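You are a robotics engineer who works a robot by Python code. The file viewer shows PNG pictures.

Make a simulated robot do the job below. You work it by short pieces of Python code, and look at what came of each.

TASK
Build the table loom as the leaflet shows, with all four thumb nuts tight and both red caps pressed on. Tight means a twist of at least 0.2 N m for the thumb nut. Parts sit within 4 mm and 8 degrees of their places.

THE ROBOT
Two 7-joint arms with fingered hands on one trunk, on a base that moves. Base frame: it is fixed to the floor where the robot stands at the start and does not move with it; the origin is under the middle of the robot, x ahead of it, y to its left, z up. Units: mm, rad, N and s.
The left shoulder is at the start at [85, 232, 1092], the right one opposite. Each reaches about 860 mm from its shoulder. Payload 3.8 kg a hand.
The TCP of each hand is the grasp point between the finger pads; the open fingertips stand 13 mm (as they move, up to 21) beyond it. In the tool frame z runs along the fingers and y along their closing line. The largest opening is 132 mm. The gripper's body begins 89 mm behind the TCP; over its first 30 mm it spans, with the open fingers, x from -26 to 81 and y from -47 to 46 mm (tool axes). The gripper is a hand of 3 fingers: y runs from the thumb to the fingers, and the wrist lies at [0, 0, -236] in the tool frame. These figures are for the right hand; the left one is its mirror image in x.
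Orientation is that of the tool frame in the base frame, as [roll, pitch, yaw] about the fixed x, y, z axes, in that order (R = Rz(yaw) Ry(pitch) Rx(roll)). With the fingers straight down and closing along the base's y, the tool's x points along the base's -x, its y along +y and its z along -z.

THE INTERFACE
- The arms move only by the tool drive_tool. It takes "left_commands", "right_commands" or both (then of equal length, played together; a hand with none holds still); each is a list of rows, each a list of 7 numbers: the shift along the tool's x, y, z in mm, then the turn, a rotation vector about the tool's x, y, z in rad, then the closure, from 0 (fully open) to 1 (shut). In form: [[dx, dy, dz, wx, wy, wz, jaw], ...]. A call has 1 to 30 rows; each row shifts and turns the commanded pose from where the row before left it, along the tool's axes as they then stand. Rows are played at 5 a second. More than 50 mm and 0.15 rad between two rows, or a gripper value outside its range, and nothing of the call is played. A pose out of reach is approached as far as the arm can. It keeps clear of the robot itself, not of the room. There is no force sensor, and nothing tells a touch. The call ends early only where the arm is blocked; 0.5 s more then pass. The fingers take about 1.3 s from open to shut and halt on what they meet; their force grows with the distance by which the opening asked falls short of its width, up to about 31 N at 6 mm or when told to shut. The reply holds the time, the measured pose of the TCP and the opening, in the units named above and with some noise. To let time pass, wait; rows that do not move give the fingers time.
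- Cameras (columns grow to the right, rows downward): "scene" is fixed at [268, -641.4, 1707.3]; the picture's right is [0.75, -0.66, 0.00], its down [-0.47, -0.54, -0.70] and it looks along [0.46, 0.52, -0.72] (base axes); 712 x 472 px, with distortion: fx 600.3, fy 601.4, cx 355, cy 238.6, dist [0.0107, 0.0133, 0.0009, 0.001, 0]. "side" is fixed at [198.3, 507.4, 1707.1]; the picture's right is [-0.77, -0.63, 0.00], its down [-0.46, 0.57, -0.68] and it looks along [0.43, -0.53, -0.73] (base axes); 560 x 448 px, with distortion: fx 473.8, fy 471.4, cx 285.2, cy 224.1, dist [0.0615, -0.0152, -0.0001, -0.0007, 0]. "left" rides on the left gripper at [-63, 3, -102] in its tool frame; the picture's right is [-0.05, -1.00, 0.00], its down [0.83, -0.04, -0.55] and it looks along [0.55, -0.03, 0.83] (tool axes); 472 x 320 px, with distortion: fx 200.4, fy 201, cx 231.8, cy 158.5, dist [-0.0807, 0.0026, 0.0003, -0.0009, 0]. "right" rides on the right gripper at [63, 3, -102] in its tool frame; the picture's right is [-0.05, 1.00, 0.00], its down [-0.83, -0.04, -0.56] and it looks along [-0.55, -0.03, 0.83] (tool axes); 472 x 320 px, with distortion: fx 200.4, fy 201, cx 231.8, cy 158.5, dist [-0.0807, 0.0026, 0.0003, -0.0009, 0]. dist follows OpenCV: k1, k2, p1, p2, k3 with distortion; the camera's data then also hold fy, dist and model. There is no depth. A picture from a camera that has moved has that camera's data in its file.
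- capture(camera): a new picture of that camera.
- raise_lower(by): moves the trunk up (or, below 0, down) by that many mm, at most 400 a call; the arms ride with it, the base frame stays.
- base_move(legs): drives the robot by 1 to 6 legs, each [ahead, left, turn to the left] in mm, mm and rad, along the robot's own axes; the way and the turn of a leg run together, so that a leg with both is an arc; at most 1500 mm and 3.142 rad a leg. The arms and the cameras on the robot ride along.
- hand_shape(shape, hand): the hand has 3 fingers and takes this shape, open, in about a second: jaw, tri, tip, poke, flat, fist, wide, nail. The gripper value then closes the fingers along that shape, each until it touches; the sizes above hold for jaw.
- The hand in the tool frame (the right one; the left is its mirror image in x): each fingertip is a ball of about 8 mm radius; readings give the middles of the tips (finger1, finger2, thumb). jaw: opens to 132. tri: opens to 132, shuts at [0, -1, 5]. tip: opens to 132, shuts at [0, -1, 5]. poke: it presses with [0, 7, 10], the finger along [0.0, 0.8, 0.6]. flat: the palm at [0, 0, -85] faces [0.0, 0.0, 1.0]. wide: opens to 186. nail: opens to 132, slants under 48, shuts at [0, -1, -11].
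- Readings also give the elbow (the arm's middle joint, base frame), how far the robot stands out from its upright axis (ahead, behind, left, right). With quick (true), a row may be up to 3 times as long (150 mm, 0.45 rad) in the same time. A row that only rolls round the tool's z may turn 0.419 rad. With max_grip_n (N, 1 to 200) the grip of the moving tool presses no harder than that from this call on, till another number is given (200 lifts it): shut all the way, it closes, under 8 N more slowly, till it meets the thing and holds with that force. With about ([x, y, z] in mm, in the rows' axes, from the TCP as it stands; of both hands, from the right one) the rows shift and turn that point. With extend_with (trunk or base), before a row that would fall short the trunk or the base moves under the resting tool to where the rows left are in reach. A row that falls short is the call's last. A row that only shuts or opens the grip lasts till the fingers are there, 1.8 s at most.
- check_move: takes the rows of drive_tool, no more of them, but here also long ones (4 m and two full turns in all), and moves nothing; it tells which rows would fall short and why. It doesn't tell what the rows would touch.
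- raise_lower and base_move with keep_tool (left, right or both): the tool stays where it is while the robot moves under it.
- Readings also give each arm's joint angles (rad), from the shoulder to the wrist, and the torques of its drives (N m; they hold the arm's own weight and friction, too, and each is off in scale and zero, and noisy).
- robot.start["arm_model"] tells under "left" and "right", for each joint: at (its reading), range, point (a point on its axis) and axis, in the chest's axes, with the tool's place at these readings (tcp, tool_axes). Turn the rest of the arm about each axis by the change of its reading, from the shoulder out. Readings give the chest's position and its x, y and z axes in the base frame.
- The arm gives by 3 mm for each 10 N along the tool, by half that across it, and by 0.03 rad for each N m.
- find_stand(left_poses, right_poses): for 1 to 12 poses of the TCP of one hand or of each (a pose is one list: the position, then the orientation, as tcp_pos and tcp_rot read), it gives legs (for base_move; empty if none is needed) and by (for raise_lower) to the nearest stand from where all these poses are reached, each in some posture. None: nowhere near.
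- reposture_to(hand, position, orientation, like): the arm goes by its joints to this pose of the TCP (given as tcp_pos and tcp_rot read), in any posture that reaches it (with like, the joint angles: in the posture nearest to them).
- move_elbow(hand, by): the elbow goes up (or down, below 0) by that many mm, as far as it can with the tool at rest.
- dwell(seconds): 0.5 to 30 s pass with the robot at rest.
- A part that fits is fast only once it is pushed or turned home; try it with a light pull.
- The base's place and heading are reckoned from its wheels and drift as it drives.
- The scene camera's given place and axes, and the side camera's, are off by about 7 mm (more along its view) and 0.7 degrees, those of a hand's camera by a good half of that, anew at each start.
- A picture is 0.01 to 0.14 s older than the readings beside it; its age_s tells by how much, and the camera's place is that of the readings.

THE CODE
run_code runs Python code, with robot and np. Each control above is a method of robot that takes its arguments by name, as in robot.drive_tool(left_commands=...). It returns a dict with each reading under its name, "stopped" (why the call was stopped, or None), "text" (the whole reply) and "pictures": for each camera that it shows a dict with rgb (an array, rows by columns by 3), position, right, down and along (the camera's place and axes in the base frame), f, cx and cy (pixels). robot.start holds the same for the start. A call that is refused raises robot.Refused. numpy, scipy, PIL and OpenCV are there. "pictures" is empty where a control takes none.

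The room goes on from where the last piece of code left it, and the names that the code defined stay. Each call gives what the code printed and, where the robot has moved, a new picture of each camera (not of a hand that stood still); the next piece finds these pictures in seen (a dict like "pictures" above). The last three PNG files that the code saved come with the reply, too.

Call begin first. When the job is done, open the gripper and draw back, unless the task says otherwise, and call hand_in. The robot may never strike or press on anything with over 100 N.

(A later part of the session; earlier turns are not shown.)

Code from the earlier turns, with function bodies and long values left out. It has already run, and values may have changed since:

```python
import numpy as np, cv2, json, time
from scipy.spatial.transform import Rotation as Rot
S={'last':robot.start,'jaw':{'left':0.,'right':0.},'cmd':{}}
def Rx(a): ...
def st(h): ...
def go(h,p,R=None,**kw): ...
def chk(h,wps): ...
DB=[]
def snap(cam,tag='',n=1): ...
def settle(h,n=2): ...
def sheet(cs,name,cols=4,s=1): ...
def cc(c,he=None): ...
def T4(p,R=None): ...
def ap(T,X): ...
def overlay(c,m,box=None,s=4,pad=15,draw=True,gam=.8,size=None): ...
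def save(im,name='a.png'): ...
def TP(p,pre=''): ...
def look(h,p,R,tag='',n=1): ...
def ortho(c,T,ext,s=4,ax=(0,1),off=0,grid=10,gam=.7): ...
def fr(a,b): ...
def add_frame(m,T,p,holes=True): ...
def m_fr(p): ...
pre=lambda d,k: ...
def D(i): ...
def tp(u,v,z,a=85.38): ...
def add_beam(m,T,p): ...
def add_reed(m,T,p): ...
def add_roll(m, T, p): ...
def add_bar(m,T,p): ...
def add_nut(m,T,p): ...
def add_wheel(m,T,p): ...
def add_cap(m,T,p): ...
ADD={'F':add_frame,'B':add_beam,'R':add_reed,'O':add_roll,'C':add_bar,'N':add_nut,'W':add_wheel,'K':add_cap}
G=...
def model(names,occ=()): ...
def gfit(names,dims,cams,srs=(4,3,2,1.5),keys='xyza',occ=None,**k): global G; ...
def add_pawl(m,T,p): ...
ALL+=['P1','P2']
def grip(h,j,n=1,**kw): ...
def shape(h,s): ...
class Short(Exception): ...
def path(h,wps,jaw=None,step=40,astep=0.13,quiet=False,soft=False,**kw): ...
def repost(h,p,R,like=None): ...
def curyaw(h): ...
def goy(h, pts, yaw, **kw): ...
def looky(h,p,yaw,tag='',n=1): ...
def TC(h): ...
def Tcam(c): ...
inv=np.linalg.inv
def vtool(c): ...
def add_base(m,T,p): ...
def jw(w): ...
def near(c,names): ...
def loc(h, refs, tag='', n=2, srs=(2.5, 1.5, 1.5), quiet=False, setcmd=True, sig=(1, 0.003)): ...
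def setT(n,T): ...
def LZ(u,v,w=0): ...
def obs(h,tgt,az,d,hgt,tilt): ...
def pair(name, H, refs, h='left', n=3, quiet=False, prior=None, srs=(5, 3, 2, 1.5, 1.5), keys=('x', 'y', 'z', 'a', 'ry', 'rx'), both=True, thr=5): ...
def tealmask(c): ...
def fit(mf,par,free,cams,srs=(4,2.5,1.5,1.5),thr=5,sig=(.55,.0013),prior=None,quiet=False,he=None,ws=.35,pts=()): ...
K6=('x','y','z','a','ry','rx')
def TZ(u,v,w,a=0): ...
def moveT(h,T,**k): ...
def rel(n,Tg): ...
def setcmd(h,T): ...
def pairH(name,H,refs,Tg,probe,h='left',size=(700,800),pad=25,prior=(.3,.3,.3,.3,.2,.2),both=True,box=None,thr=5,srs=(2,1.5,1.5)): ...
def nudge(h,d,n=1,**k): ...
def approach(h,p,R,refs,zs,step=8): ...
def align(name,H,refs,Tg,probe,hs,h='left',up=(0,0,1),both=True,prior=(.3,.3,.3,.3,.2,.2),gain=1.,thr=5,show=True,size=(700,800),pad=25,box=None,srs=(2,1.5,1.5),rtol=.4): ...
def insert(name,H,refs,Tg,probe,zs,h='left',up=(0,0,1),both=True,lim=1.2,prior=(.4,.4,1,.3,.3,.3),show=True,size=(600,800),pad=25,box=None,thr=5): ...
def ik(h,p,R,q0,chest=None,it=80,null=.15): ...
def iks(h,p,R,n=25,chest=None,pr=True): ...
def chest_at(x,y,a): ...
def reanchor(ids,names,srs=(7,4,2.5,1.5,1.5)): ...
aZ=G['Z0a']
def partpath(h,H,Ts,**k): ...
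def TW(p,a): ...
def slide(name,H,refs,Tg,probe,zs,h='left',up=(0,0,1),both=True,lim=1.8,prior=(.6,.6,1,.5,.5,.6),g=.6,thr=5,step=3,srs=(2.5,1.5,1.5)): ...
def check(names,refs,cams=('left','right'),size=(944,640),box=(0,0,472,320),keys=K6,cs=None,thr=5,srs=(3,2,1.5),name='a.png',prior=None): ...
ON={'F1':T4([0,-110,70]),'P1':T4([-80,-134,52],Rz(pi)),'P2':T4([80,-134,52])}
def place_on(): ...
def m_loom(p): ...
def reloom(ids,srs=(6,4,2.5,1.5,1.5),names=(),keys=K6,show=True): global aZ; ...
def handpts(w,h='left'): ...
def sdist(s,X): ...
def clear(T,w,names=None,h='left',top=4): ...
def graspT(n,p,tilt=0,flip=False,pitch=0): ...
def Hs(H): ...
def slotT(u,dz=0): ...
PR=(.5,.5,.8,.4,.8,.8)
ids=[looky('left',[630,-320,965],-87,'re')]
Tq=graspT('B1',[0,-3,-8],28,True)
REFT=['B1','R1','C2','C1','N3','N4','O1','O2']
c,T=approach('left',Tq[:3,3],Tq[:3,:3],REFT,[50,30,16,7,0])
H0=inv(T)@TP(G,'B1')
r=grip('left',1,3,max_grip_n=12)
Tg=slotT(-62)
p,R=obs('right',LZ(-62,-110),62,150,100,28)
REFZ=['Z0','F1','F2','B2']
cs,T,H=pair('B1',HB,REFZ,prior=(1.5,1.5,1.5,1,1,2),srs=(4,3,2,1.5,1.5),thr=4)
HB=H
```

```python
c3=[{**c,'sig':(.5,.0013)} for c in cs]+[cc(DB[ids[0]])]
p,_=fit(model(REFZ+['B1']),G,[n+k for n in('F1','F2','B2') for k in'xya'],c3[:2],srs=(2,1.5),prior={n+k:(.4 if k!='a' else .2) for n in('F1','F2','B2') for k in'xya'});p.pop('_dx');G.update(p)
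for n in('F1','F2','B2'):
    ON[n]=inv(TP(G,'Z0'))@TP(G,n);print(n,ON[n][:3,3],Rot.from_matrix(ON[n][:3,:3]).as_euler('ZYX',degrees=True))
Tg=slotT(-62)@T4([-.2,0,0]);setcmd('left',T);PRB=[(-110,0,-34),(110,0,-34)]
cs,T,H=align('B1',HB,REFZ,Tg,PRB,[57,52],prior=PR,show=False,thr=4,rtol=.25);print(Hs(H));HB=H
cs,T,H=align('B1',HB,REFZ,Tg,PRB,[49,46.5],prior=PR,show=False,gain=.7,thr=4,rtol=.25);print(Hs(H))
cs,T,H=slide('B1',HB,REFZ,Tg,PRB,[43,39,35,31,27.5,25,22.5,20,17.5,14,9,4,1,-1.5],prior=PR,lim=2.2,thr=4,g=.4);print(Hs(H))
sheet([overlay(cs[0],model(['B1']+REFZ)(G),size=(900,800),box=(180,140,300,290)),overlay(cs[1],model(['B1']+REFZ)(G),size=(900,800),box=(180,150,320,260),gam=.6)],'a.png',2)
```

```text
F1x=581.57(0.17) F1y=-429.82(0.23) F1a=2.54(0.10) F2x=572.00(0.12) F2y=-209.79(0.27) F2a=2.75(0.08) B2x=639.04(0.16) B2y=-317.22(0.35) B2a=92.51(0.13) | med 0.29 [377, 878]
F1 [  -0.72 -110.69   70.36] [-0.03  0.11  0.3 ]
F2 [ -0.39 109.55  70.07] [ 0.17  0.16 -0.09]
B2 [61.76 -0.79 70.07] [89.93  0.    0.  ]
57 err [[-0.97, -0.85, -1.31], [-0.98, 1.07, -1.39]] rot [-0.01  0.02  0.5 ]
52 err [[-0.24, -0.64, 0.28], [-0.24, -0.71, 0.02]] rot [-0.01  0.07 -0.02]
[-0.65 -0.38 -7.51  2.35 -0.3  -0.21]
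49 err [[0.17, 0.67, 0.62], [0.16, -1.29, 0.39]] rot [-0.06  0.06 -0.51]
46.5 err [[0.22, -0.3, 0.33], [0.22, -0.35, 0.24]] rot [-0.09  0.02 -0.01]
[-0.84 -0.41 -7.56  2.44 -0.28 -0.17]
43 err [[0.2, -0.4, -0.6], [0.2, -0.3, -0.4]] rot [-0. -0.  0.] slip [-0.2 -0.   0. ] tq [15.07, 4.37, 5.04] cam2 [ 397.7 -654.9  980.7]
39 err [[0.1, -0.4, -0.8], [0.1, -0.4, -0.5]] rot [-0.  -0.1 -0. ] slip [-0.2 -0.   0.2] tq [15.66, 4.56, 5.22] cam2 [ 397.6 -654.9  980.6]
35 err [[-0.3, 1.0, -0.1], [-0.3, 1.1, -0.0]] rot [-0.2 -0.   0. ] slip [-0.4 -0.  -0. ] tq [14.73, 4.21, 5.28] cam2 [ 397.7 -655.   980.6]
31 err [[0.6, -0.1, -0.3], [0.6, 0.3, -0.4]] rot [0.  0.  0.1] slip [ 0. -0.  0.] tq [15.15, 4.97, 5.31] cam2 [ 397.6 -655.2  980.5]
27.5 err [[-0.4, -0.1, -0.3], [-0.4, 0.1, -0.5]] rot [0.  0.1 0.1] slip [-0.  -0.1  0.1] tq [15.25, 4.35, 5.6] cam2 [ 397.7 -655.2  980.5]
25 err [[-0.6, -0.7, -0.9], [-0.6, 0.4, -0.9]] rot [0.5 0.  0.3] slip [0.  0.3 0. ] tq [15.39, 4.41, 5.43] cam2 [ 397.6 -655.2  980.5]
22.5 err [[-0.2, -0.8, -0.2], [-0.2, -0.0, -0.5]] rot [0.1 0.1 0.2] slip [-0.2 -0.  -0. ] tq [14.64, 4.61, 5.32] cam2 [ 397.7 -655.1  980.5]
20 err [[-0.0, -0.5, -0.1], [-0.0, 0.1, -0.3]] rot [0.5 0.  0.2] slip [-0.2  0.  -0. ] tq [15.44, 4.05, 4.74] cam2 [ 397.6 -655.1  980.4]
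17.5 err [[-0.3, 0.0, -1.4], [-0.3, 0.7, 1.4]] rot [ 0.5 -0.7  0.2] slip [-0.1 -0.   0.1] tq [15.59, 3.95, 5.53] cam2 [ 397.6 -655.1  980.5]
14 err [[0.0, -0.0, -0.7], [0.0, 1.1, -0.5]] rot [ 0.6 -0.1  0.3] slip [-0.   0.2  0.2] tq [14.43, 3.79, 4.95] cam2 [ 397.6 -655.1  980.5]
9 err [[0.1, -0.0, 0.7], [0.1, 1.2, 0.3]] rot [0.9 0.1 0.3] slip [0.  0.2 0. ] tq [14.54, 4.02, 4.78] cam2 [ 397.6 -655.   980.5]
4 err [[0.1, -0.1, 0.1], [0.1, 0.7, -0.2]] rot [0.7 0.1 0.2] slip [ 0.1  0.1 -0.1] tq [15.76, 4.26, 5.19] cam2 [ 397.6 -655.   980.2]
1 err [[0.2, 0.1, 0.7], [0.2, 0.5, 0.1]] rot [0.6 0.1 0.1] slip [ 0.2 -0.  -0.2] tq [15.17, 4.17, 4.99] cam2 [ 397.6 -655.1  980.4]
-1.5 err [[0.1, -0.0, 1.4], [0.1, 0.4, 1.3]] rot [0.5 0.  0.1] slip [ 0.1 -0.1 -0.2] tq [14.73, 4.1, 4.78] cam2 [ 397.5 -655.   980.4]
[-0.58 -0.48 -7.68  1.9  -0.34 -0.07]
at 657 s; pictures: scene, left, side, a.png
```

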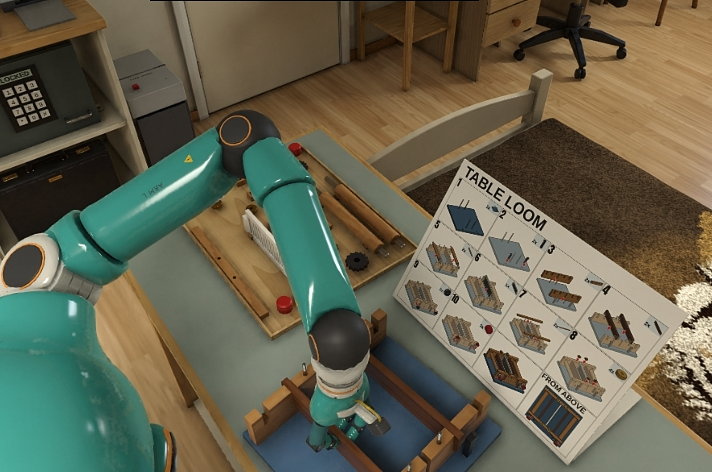

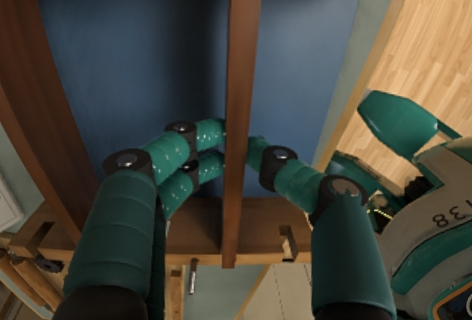

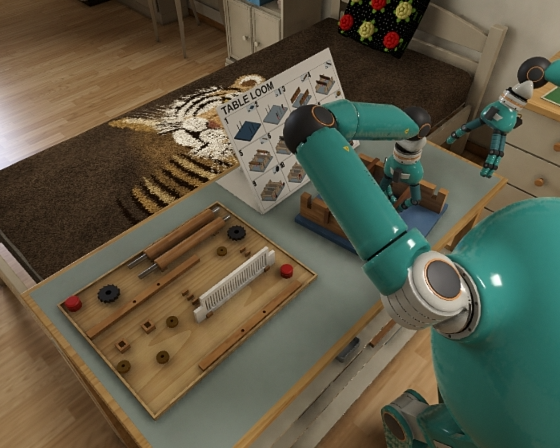

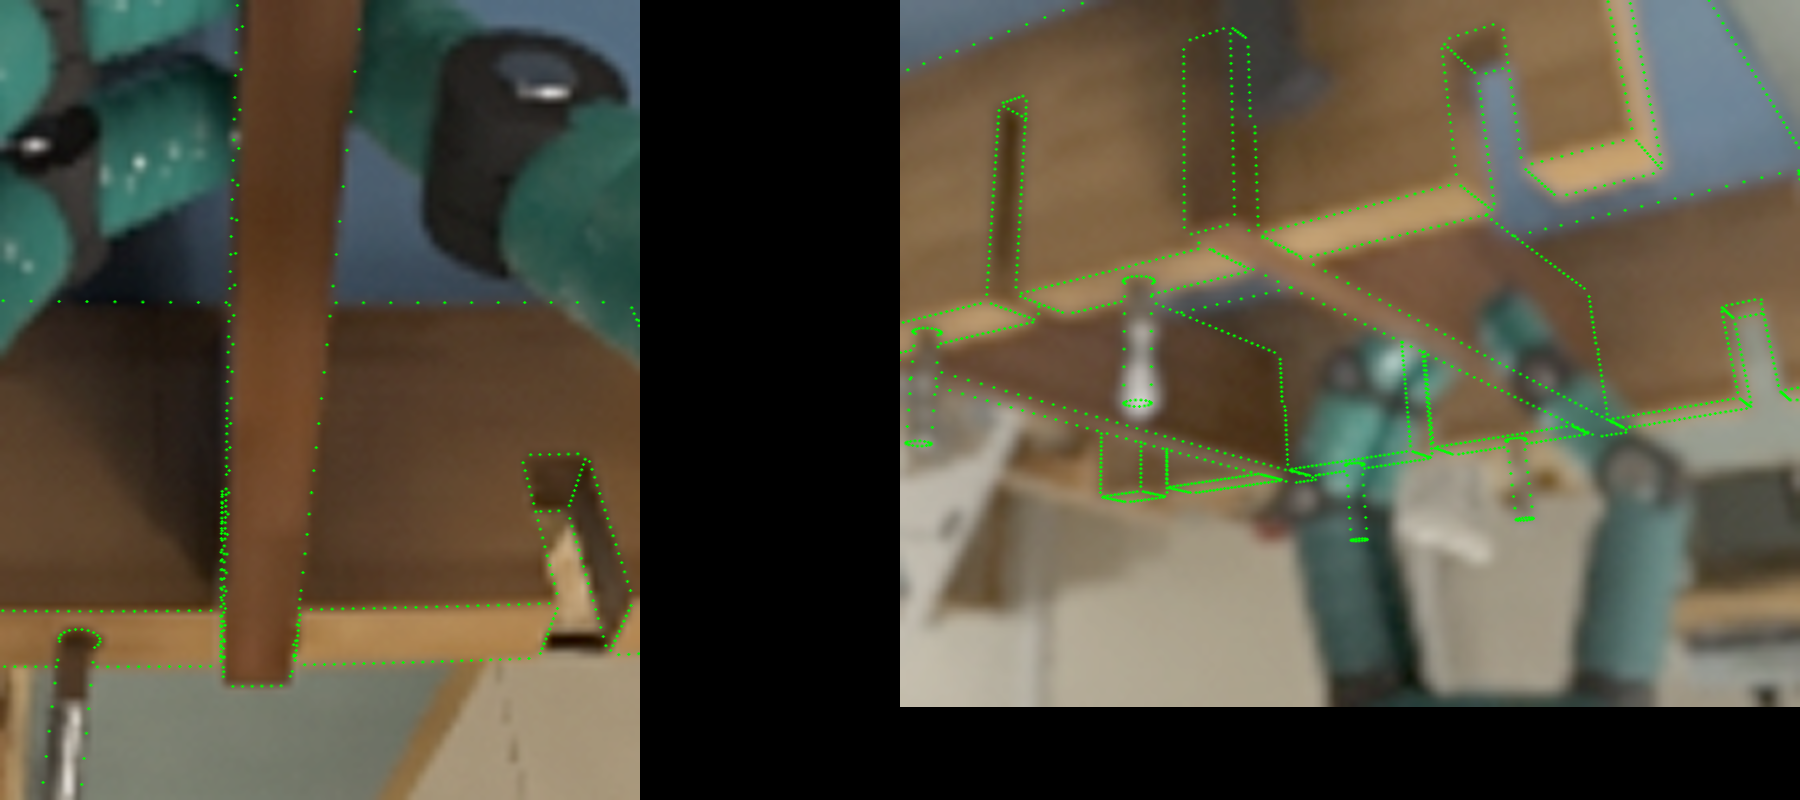

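```python
nudge('left',[0,0,1.3]);grip('left',jw(18),2);grip('left',jw(30),2);nudge('left',[0,0,70],5)
ON['B1']=inv(TP(G,'Z0'))@slotT(-62);setT('B1',slotT(-62));ALL.append('B1')
grip('left',0,1)
ids=[looky('left',p,y,'re') for p,y in[([560,-330,960],-87),([580,-320,960],0),([590,-250,960],90)]]
reloom(ids,srs=(3,2,1.5),names=['F1','F2','B1','B2'],show=False)
goy('left',[[680,-100,960],[800,40,930]],85,quiet=True)
ids=[looky('left',p,y,'roll') for p,y in[([860,60,880],85),([890,40,880],85),([870,60,890],175),([850,50,880],-4)]]
def add_tray(m,T,p):
    a,b,t,h=p['ta'],p['tb'],p['tt'],p['th']
    for d in(0,t): m.poly(T,[(-a+d,-b+d,h),(a-d,-b+d,h),(a-d,b-d,h),(-a+d,b-d,h)],n=40)
    for lo,hi in[((-a,-b,-4),(a,-b+t,h)),((-a,b-t,-4),(a,b,h)),((-a,-b,-4),(-a+t,b,h)),((a-t,-b,-4),(a,b,h))]: m.sbox(T,lo,hi)
ADD['T']=add_tray
G.update(T0x=765,T0y=147,T0z=807.3,T0a=85.3,ta=228,tb=181,tt=4,th=5)
cs=[cc(DB[i]) for i in ids]
cs=gfit(['O1','O2','C2','N4','W2','R1'],[],cs,keys='',srs=(2.5,1.5))
sheet([overlay(c,model(['O1','O2','T0'])(G),size=(944,640),box=(0,0,472,320)) for c in cs],'a.png',2)
```

```text
Z0x=578.30(0.33) Z0y=-318.86(0.34) Z0a=2.47(0.04) | med 0.26 [534, 722, 1054]
F1 on base [  -0.51 -110.69   70.48] [-0.03  0.05 -0.12]
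F2 on base [ -0.59 109.24  70.28] [-0.05  0.04  0.25]
B1 on base [-62.77  -0.91  70.46] [90.02  0.08  0.23]
B2 on base [61.68 -1.04 70.14] [90.01  0.1  -0.71]
 | med 0.33 [276, 264, 325, 474]
at 685 s; pictures: scene, left, side, a.png
```

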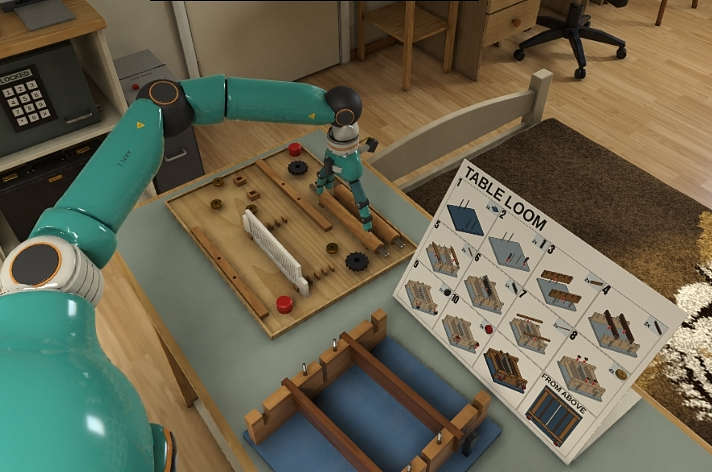

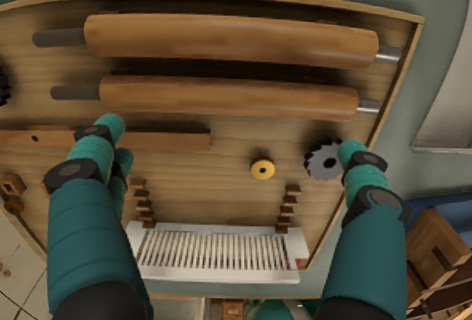

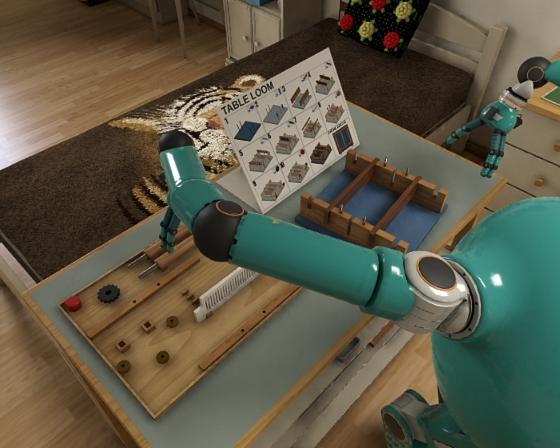

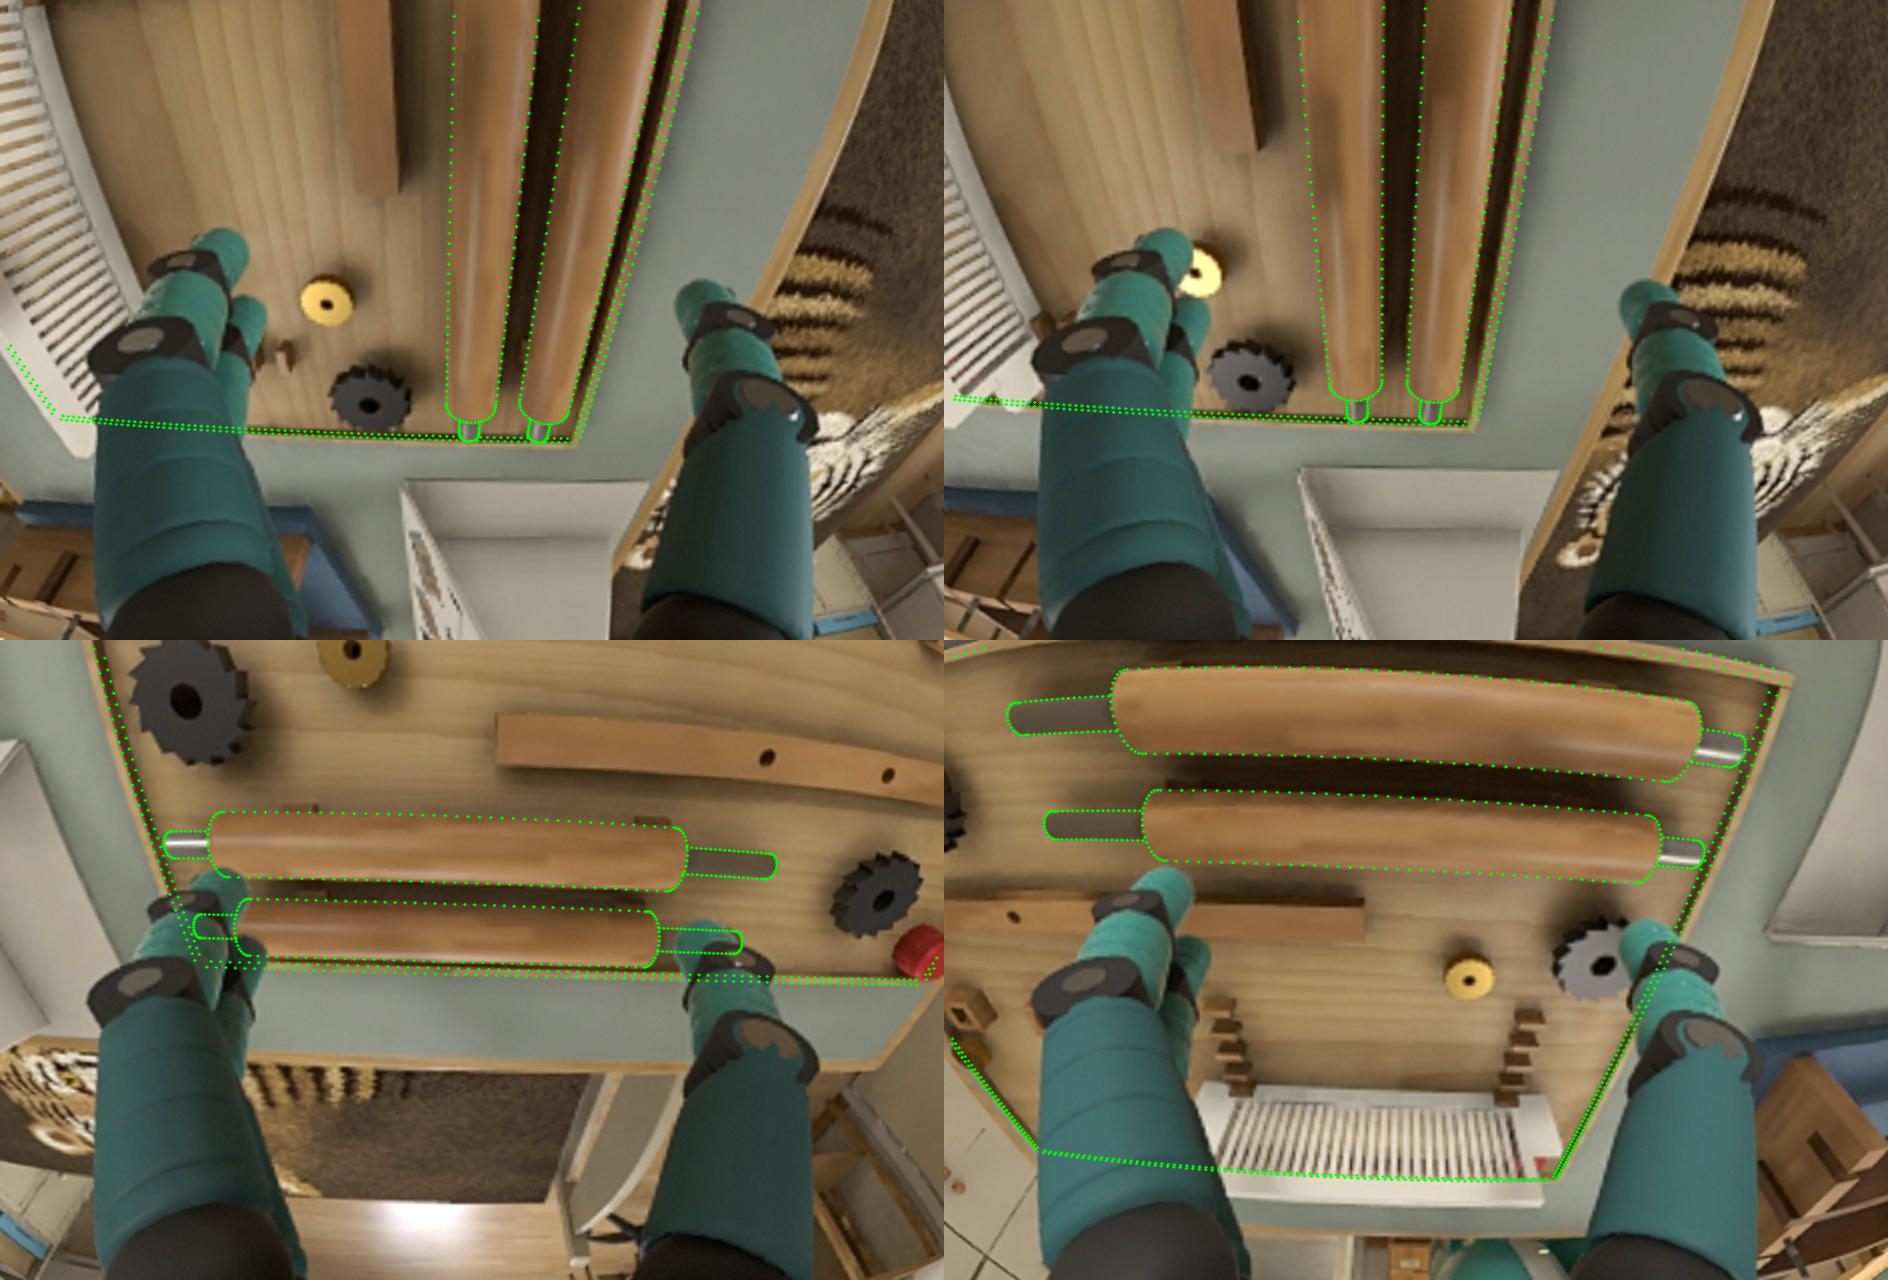

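```python
G.update(T0x=764.5,T0y=148,ta=235,tb=181,tt=4,th=6)
tc=[{**c,'sig':(.3,.001)} for c in cs]+[{**D(i),'sig':(.3,.001)} for i in(30,34,35,37,38,39,42,43,45)]
p,_=fit(model(['T0'],['O1','O2','R1']),G,['T0x','T0y','T0a','ta','tb','tt','th'],tc,srs=(4,3,2,1.5,1.5));p.pop('_dx');G.update(p);ALL.append('T0')
for n in('O2','K1','N1','C1','W2'): print(n,(inv(TP(G,'T0'))@TP(G,n))[:3,3])
sheet([overlay(c,model(['T0'],['O1','O2'])(G),size=(944,640),box=(0,0,472,320)) for c in (tc[1],tc[3],tc[6],tc[10])],'a.png',2)
def search(n,flip,xs,tilts,ws,names=None,ys=np.arange(-4,4.1,.5),zs=np.arange(0,10,1.)):
    out=[];sol={k:model([k])(G).s for k in (names or ALL) if np.linalg.norm(TP(G,k)[:2,3]-TP(G,n)[:2,3])<330}
    sl=[s for k in sol for s in sol[k]]
    for w in ws:
        P_,nm=handpts(w)
        for x in xs:
            for t in tilts:
                best=None
                for y in ys:
                    for z in zs:
                        T=graspT(n,[x,y,z],t,flip);X=ap(T,P_[:,:3])
                        d=min(min((sdist(s,X)-P_[:,3]).min() for s in sl),(X[:,2]-P_[:,3]).min()-807.3)
                        if best is None or d-.25*z>best[0]: best=(d-.25*z,round(d,1),w,x,t,y,z)
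                out.append(best[1:])
    return out
for o in search('O1',False,[-8],[-12,-17,-22],[31,34],['O1','O2','C2','N4'],ys=np.arange(-3,4.1,1),zs=np.arange(4,10,1.)): print(o)
```

```text
T0x=764.82(0.13) T0y=146.50(0.16) T0a=85.29(0.03) ta=232.65(0.29) tb=180.97(0.20) tt=4.74(0.06) th=4.77(0.30) | med 0.26 [88, 87, 91, 114, 123, 105, 65, 139, 94, 118, 125, 147, 106]
O2 [ -85.03 -149.81   13.48]
K1 [ 202.31 -153.43   20.52]
N1 [210.09  52.22  12.54]
C1 [-38.45 164.53  11.95]
W2 [-184.4   -50.67   17.95]
(np.float64(1.1), 31, -8, -12, np.float64(4.0), np.float64(9.0))
(np.float64(1.9), 31, -8, -17, np.float64(4.0), np.float64(9.0))
(np.float64(1.0), 31, -8, -22, np.float64(3.0), np.float64(9.0))
(np.float64(0.2), 34, -8, -12, np.float64(4.0), np.float64(9.0))
(np.float64(1.6), 34, -8, -17, np.float64(4.0), np.float64(9.0))
(np.float64(0.5), 34, -8, -22, np.float64(1.0), np.float64(9.0))
at 685 s; pictures: a.png
```

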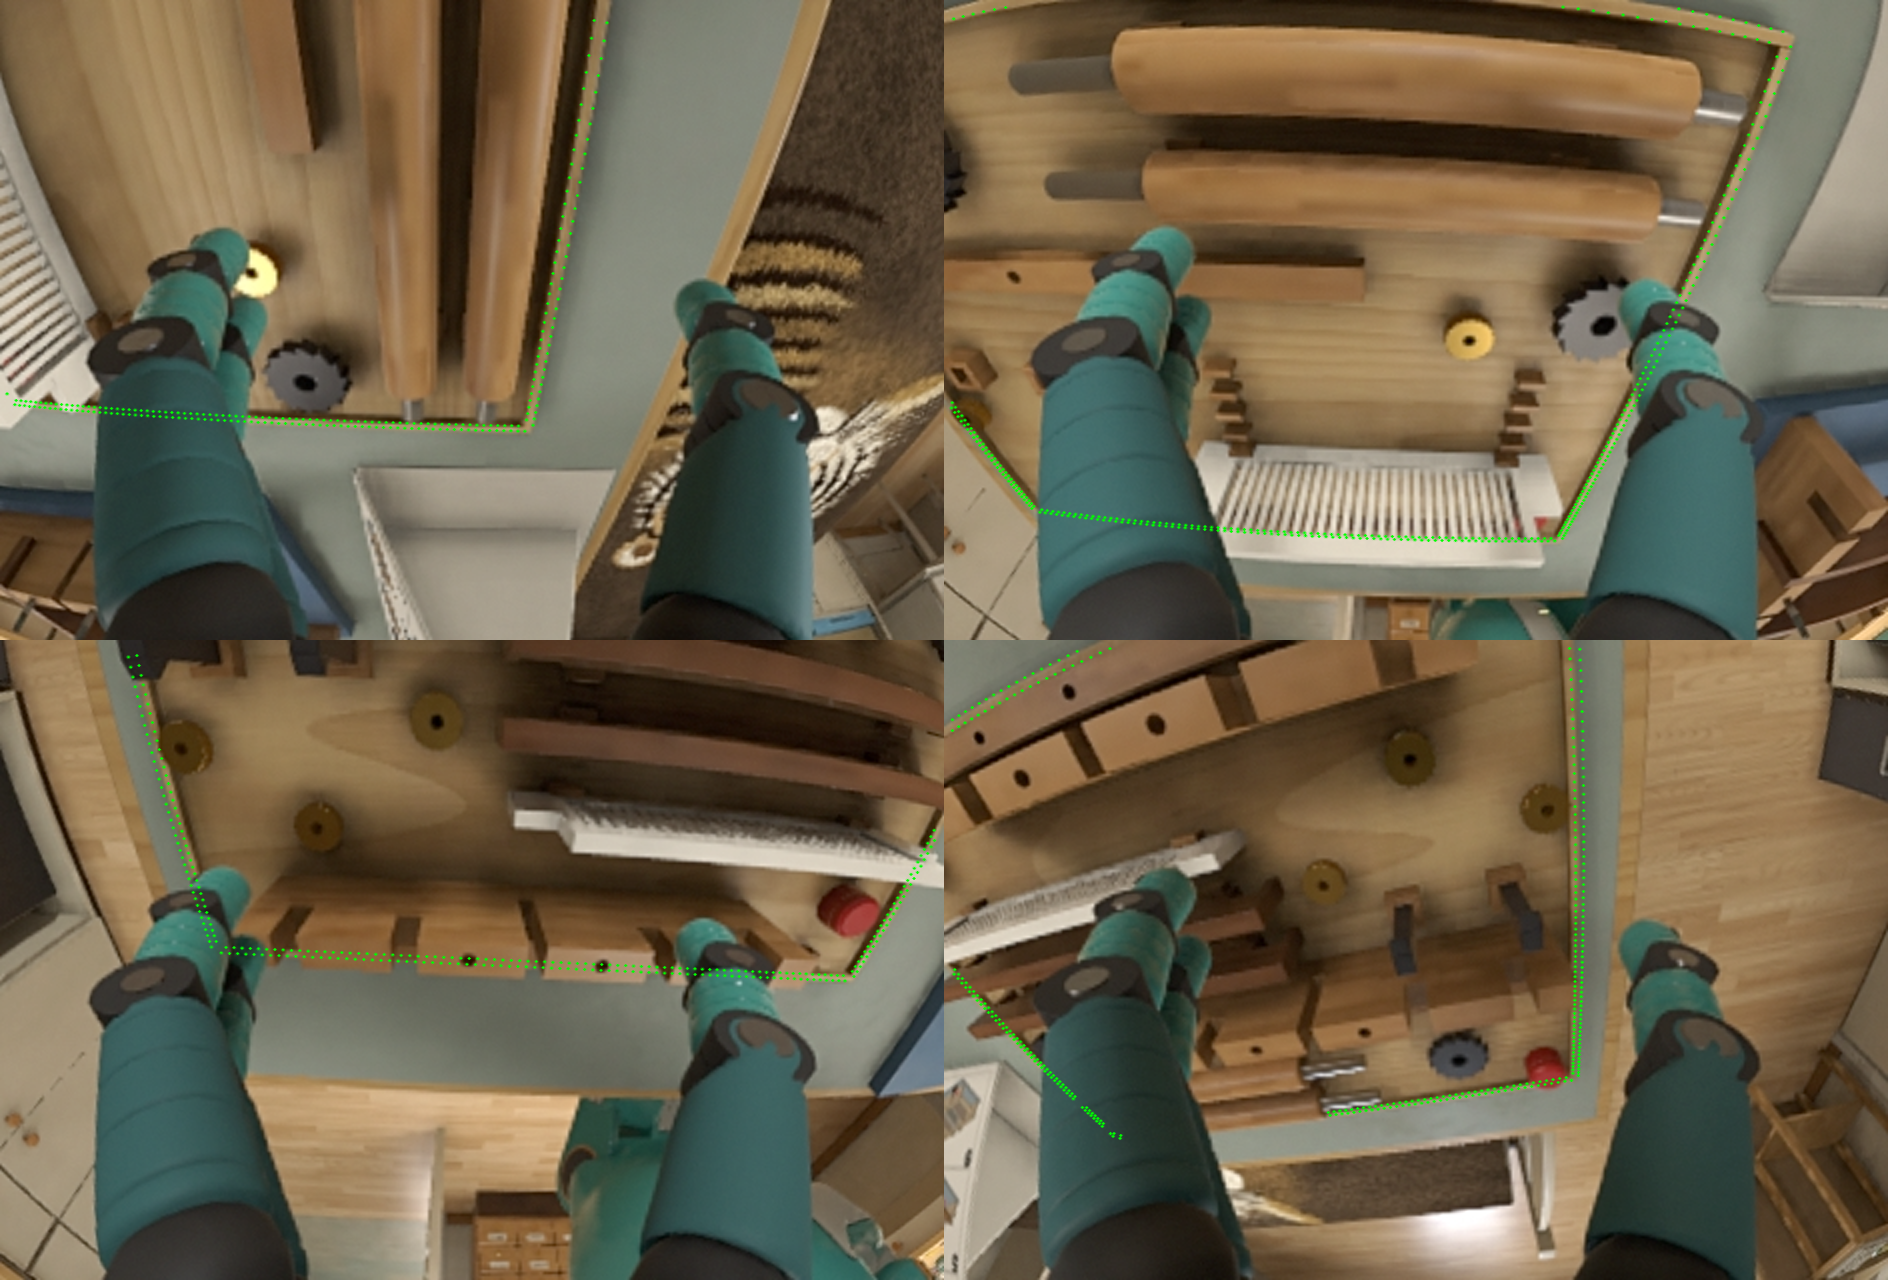

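```python
import inspect
print(ALL, ON)
print(S.keys())
st('left'); st('right')
```

```text
['R1', 'O1', 'O2', 'C1', 'C2', 'N1', 'N2', 'N3', 'N4', 'W1', 'W2', 'K1', 'K2', 'Z0', 'P1', 'P2', 'F1', 'F2', 'B2', 'B1', 'T0'] {'F1': array([[   1.  ,    0.  ,    0.  ,   -0.51],
       [  -0.  ,    1.  ,    0.  , -110.69],
       [  -0.  ,   -0.  ,    1.  ,   70.48],
       [   0.  ,    0.  ,    0.  ,    1.  ]]), 'P1': array([[  -1.  ,   -0.03,    0.01,  -80.5 ],
       [   0.03,   -1.  ,   -0.02, -133.8 ],
       [   0.01,   -0.02,    1.  ,   51.53],
       [   0.  ,    0.  ,    0.  ,    1.  ]]), 'P2': array([[   1.  ,    0.04,   -0.01,   79.87],
       [  -0.04,    1.  ,    0.02, -133.59],
       [   0.01,   -0.02,    1.  ,   51.98],
       [   0.  ,    0.  ,    0.  ,    1.  ]]), 'F2': array([[  1.  ,   0.  ,   0.  ,  -0.59],
       [ -0.  ,   1.  ,  -0.  , 109.24],
       [ -0.  ,   0.  ,   1.  ,  70.28],
       [  0.  ,   0.  ,   0.  ,   1.  ]]), 'B2': array([[-0.  , -1.  , -0.01, 61.68],
       [ 1.  , -0.  ,  0.  , -1.04],
       [-0.  , -0.01,  1.  , 70.14],
       [ 0.  ,  0.  ,  0.  ,  1.  ]]), 'B1': array([[ -0.  ,  -1.  ,   0.  , -62.77],
       [  1.  ,  -0.  ,   0.  ,  -0.91],
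       [ -0.  ,   0.  ,   1.  ,  70.46],
       [  0.  ,   0.  ,   0.  ,   1.  ]])}
dict_keys(['last', 'jaw', 'cmd', 'bad', 'stand'])
left pos [850.9  49.9 880.4] err [ 0.67 -0.07  0.3 ] [ 0.02 -0.04 -0.29] w 130.9 q [ 2.13  1.4  -1.85  1.23 -1.2   1.37 -1.09] t 685.4
right pos [ 452.1 -564.   919.6] err [2.21 0.33 0.6 ] [ 0.01 -0.03 -0.04] w 132.0 q [ 1.73  1.87 -1.26  2.09  2.18 -1.1  -2.48] t 685.4
at 685 s; pictures: none, as the robot has not moved
```

```python
c=snap('left','roll',2)
save(overlay(cc(c),model(['O1','O2','C2','N4','W2','T0'])(G),box=(0,0,472,320),size=(1416,960)),'a.png')
cs_=snap('scene');save(cs_['rgb'],'b.png')
for x in (-12,-20,0):
  for t in (-10,-17,-24):
    for w in (30,):
      best=[]
      for y in np.arange(-2,7,1.):
        for z in (3,5,7):
            cl=clear(graspT('O1',[x,y,z],t),w,names=['O1','O2','C2','N4','W2','T0'],top=1)[0]
            best.append((cl[0],y,z,cl[1:]))
      print(x,t,w,[max([b for b in best if b[2]==z]) for z in (3,5,7)])
```

```text
-12 -10 30 [(-1.5, np.float64(4.0), 3, ('O1', 'thumb')), (-1.1, np.float64(4.0), 5, ('O1', 'thumb')), (-0.2, np.float64(3.0), 7, ('O2', 'thumb'))]
-12 -17 30 [(-3.1, np.float64(6.0), 3, ('floor', '')), (-1.1, np.float64(4.0), 5, ('floor', '')), (0.9, np.float64(3.0), 7, ('floor', ''))]
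-12 -24 30 [(-5.5, np.float64(6.0), 3, ('floor', '')), (-3.5, np.float64(6.0), 5, ('floor', '')), (-1.5, np.float64(6.0), 7, ('floor', ''))]
-20 -10 30 [(-1.5, np.float64(4.0), 3, ('O1', 'thumb')), (-1.1, np.float64(4.0), 5, ('O1', 'thumb')), (-0.2, np.float64(3.0), 7, ('O2', 'thumb'))]
-20 -17 30 [(-3.1, np.float64(6.0), 3, ('floor', '')), (-1.1, np.float64(4.0), 5, ('floor', '')), (0.9, np.float64(3.0), 7, ('floor', ''))]
-20 -24 30 [(-5.5, np.float64(6.0), 3, ('floor', '')), (-3.5, np.float64(6.0), 5, ('floor', '')), (-1.5, np.float64(6.0), 7, ('floor', ''))]
0 -10 30 [(-2.7, np.float64(2.0), 3, ('O2', 'thumb')), (-2.0, np.float64(2.0), 5, ('O2', 'thumb')), (-0.9, np.float64(3.0), 7, ('C2', 'finger'))]
0 -17 30 [(-4.0, np.float64(5.0), 3, ('C2', 'finger')), (-3.1, np.float64(1.0), 5, ('C2', 'finger')), (-2.1, np.float64(0.0), 7, ('C2', 'finger'))]
0 -24 30 [(-5.5, np.float64(6.0), 3, ('floor', '')), (-4.2, np.float64(0.0), 5, ('C2', 'finger')), (-4.1, np.float64(0.0), 7, ('C2', 'finger'))]
at 685 s; pictures: a.png, b.png
```

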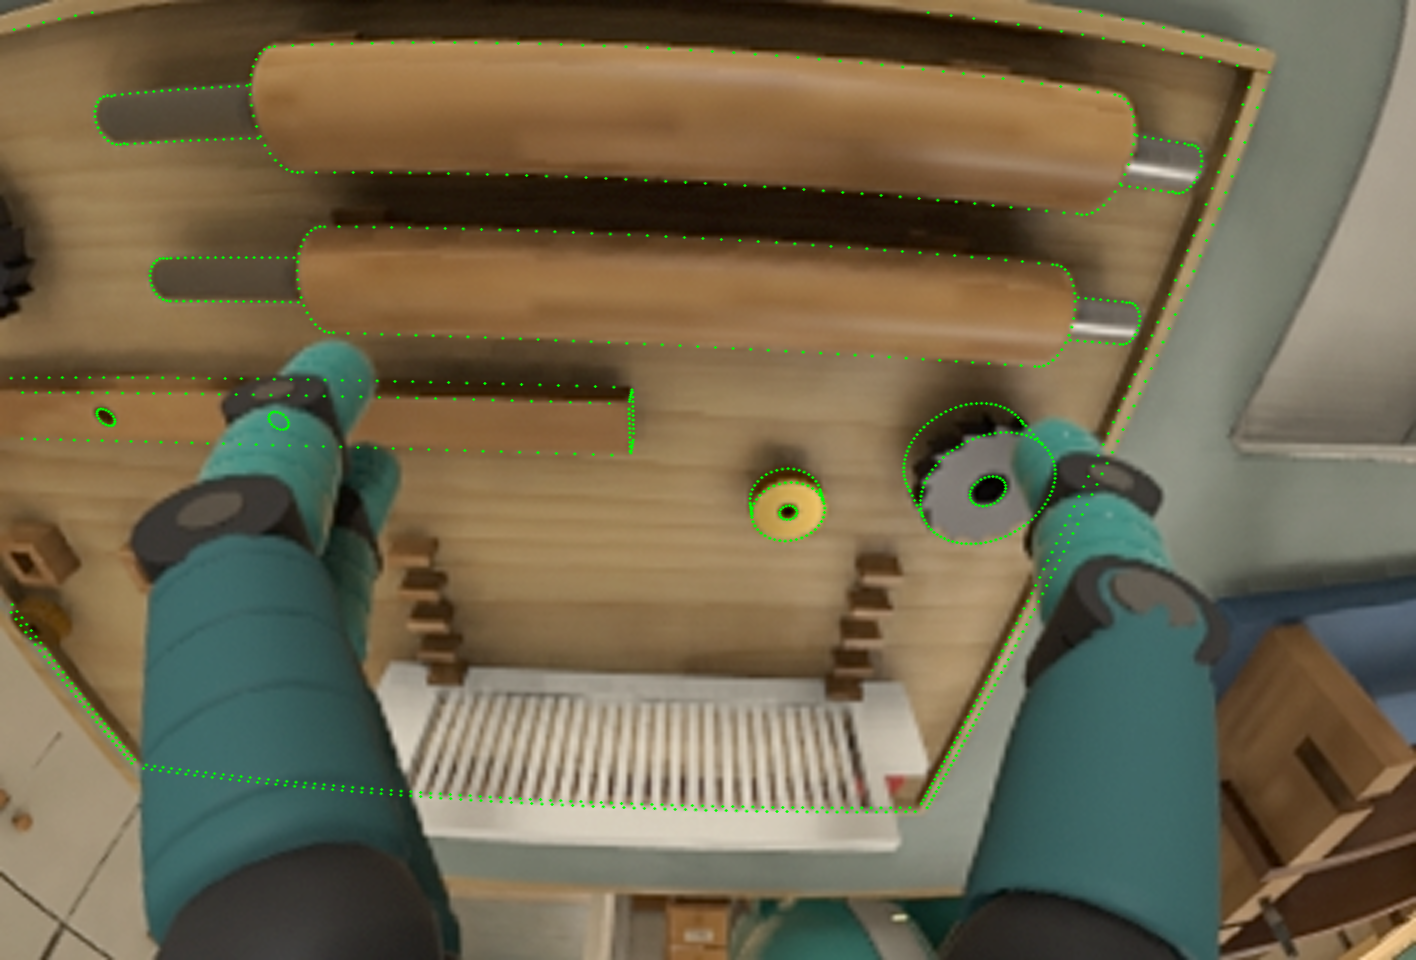

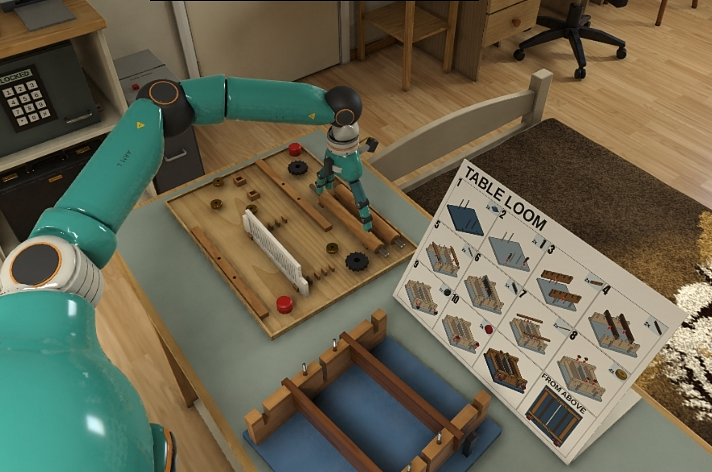

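```python
for x in(-6,-8):
    print(x,clear(graspT('O1',[x,3,7],-15.5),30.5,top=6))
Tg=graspT('O1',[-7,3,7],-15.5)
goy('left',[[855,48,920]],85.3,jaw=jw(30.5))
go('left',Tg[:3,3]+[0,0,50],Tg[:3,:3])
REFT=['O1','O2','C2','T0','W2','N4']
c,T=approach('left',Tg[:3,3],Tg[:3,:3],REFT,[40,25,15])
save(overlay(c,model(REFT)(G),box=(0,0,472,320),size=(1416,960)),'a.png')
st('left');print({k:v for k,v in S['last'].items() if 'left' in k and 'tip' in k})
```

```text
-6 [(0.6, 'O2', 'thumb'), (1.4, 'O1', 'thumb'), (1.4, 'floor', ''), (2.3, 'O1', 'finger'), (3.2, 'C2', 'finger'), (13.6, 'N4', 'finger')]
-8 [(0.6, 'O2', 'thumb'), (1.4, 'O1', 'thumb'), (1.4, 'floor', ''), (2.3, 'O1', 'finger'), (5.1, 'C2', 'finger'), (12.6, 'N4', 'finger')]
left pos [854.7  49.  919.5] err [-0.3  1.  -0.5] [-0.07 -0.14  0.05] w 29.5 q [ 2.27  1.38 -1.97  1.18 -1.13  1.41  0.44] t 688.6
left pos [861.7  46.8 875.4] err [-0.04  0.8  -2.35] [-0.05  0.06  0.19] w 29.5 q [ 2.25  1.52 -2.    1.52 -1.4   1.05  0.68] t 689.7
40 off [-0.37 -1.18 -3.11] [-0.05  0.04  0.16]
25 off [ 0.53 -0.2  -0.12] [0.01 0.   0.16]
15 off [0.41 0.07 0.68] [0.07 0.06 0.14]
left pos [861.5  46.1 843.9] err [-0.48  0.06  0.74] [-0.05  0.06  0.19] w 29.5 q [ 2.18  1.51 -2.01  1.52 -1.41  0.98  0.7 ] t 692.8
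{'left_fingertips': [[-12.9, 22.3, 5.5], [12.1, 23.2, 5.3], [-0.2, -25.6, 4.1]]}
at 693 s; pictures: scene, left, side, a.png
```

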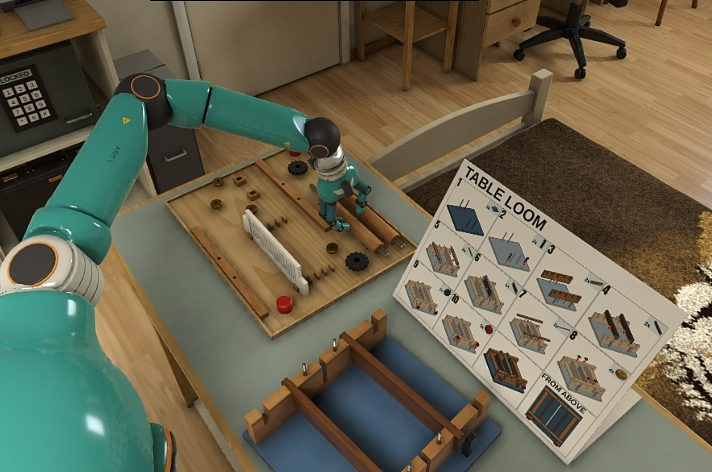

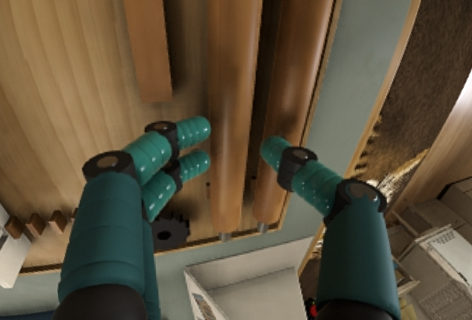

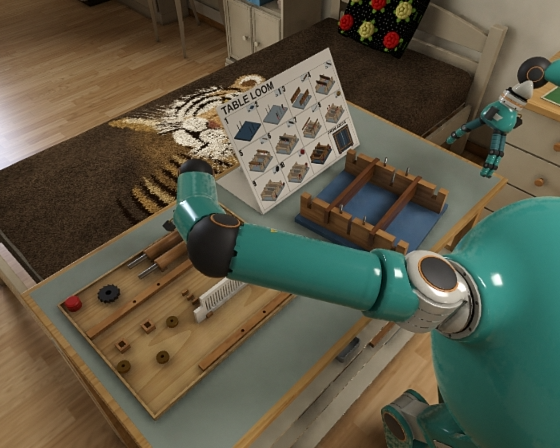

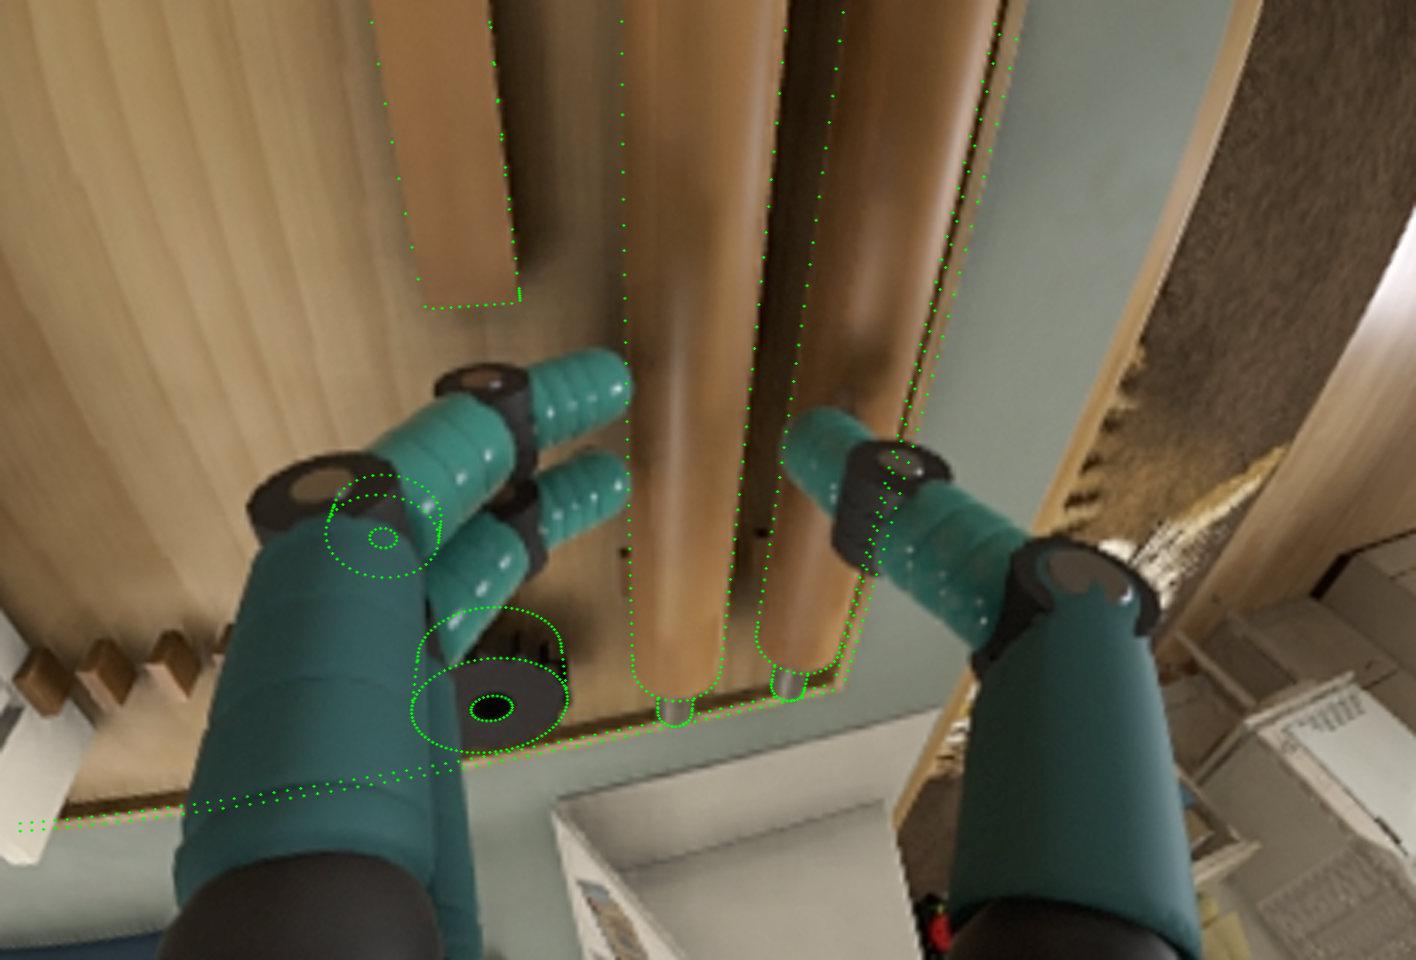

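```python
Tg=graspT('O1',[-7,3.8,7],-15.5)
c,T=approach('left',Tg[:3,3],Tg[:3,:3],REFT,[8,3],step=4)
go('left',Tg[:3,3],Tg[:3,:3],step=3);settle('left',1)
c0,T=loc('left',REFT,setcmd=False)
grip('left',1,1,max_grip_n=7);st('left');print(S['last']['left_fingertips'])
grip('left',1,2,max_grip_n=16);st('left');print(S['last']['left_fingertips'])
c1,T=loc('left',REFT,setcmd=False)
H=inv(T)@TP(G,'O1');print(H)
tq0=np.array(S['last']['left_joint torques'])
sheet([overlay(c,model(REFT)(G),box=(100,60,400,260),size=(750,500)) for c in(c0,c1)],'a.png',2)
```

```text
8 off [-0.36  0.01  0.46] [0.07 0.01 0.13]
3 off [-0.63  0.51  0.31] [0.14 0.05 0.13]
left pos [861.5  44.5 827.6] err [ 0.56 -1.57 -0.15] [-0.05  0.06  0.19] w 29.5 q [ 2.15  1.49 -2.01  1.52 -1.43  0.94  0.72] t 695.7
 | med 0.36 [214]
vis [861.02  45.98 827.37] -cmd [ 0.08 -0.09 -0.38] [ 0.12 -0.02  0.16] -meas [-0.38  1.28 -0.13]
left pos [861.7  44.8 827.5] err [ 0.76 -1.27 -0.25] [-0.11  0.06  0.19] w 23.5 q [ 2.15  1.5  -2.01  1.52 -1.43  0.94  0.72] t 696.8
[[-12.3, 18.2, 4.8], [11.8, 18.8, 5.1], [0.0, -20.9, 4.8]]
left pos [861.7  44.8 827.5] err [ 0.76 -1.27 -0.25] [-0.06 -0.06  0.19] w 22.6 q [ 2.15  1.49 -2.01  1.52 -1.43  0.94  0.72] t 697.5
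[[-11.9, 18.1, 5.4], [12.3, 17.7, 4.9], [0.0, -20.9, 4.8]]
 | med 0.33 [196]
vis [861.45  45.9  827.28] -cmd [ 0.51 -0.16 -0.47] [ 0.09 -0.11  0.15] -meas [-0.25  1.1  -0.22]
[[-1.   -0.   -0.   -7.1 ]
 [-0.    0.96 -0.27 -1.41]
 [ 0.   -0.27 -0.96  7.18]
 [ 0.    0.    0.    1.  ]]
at 698 s; pictures: scene, left, side, a.png
```

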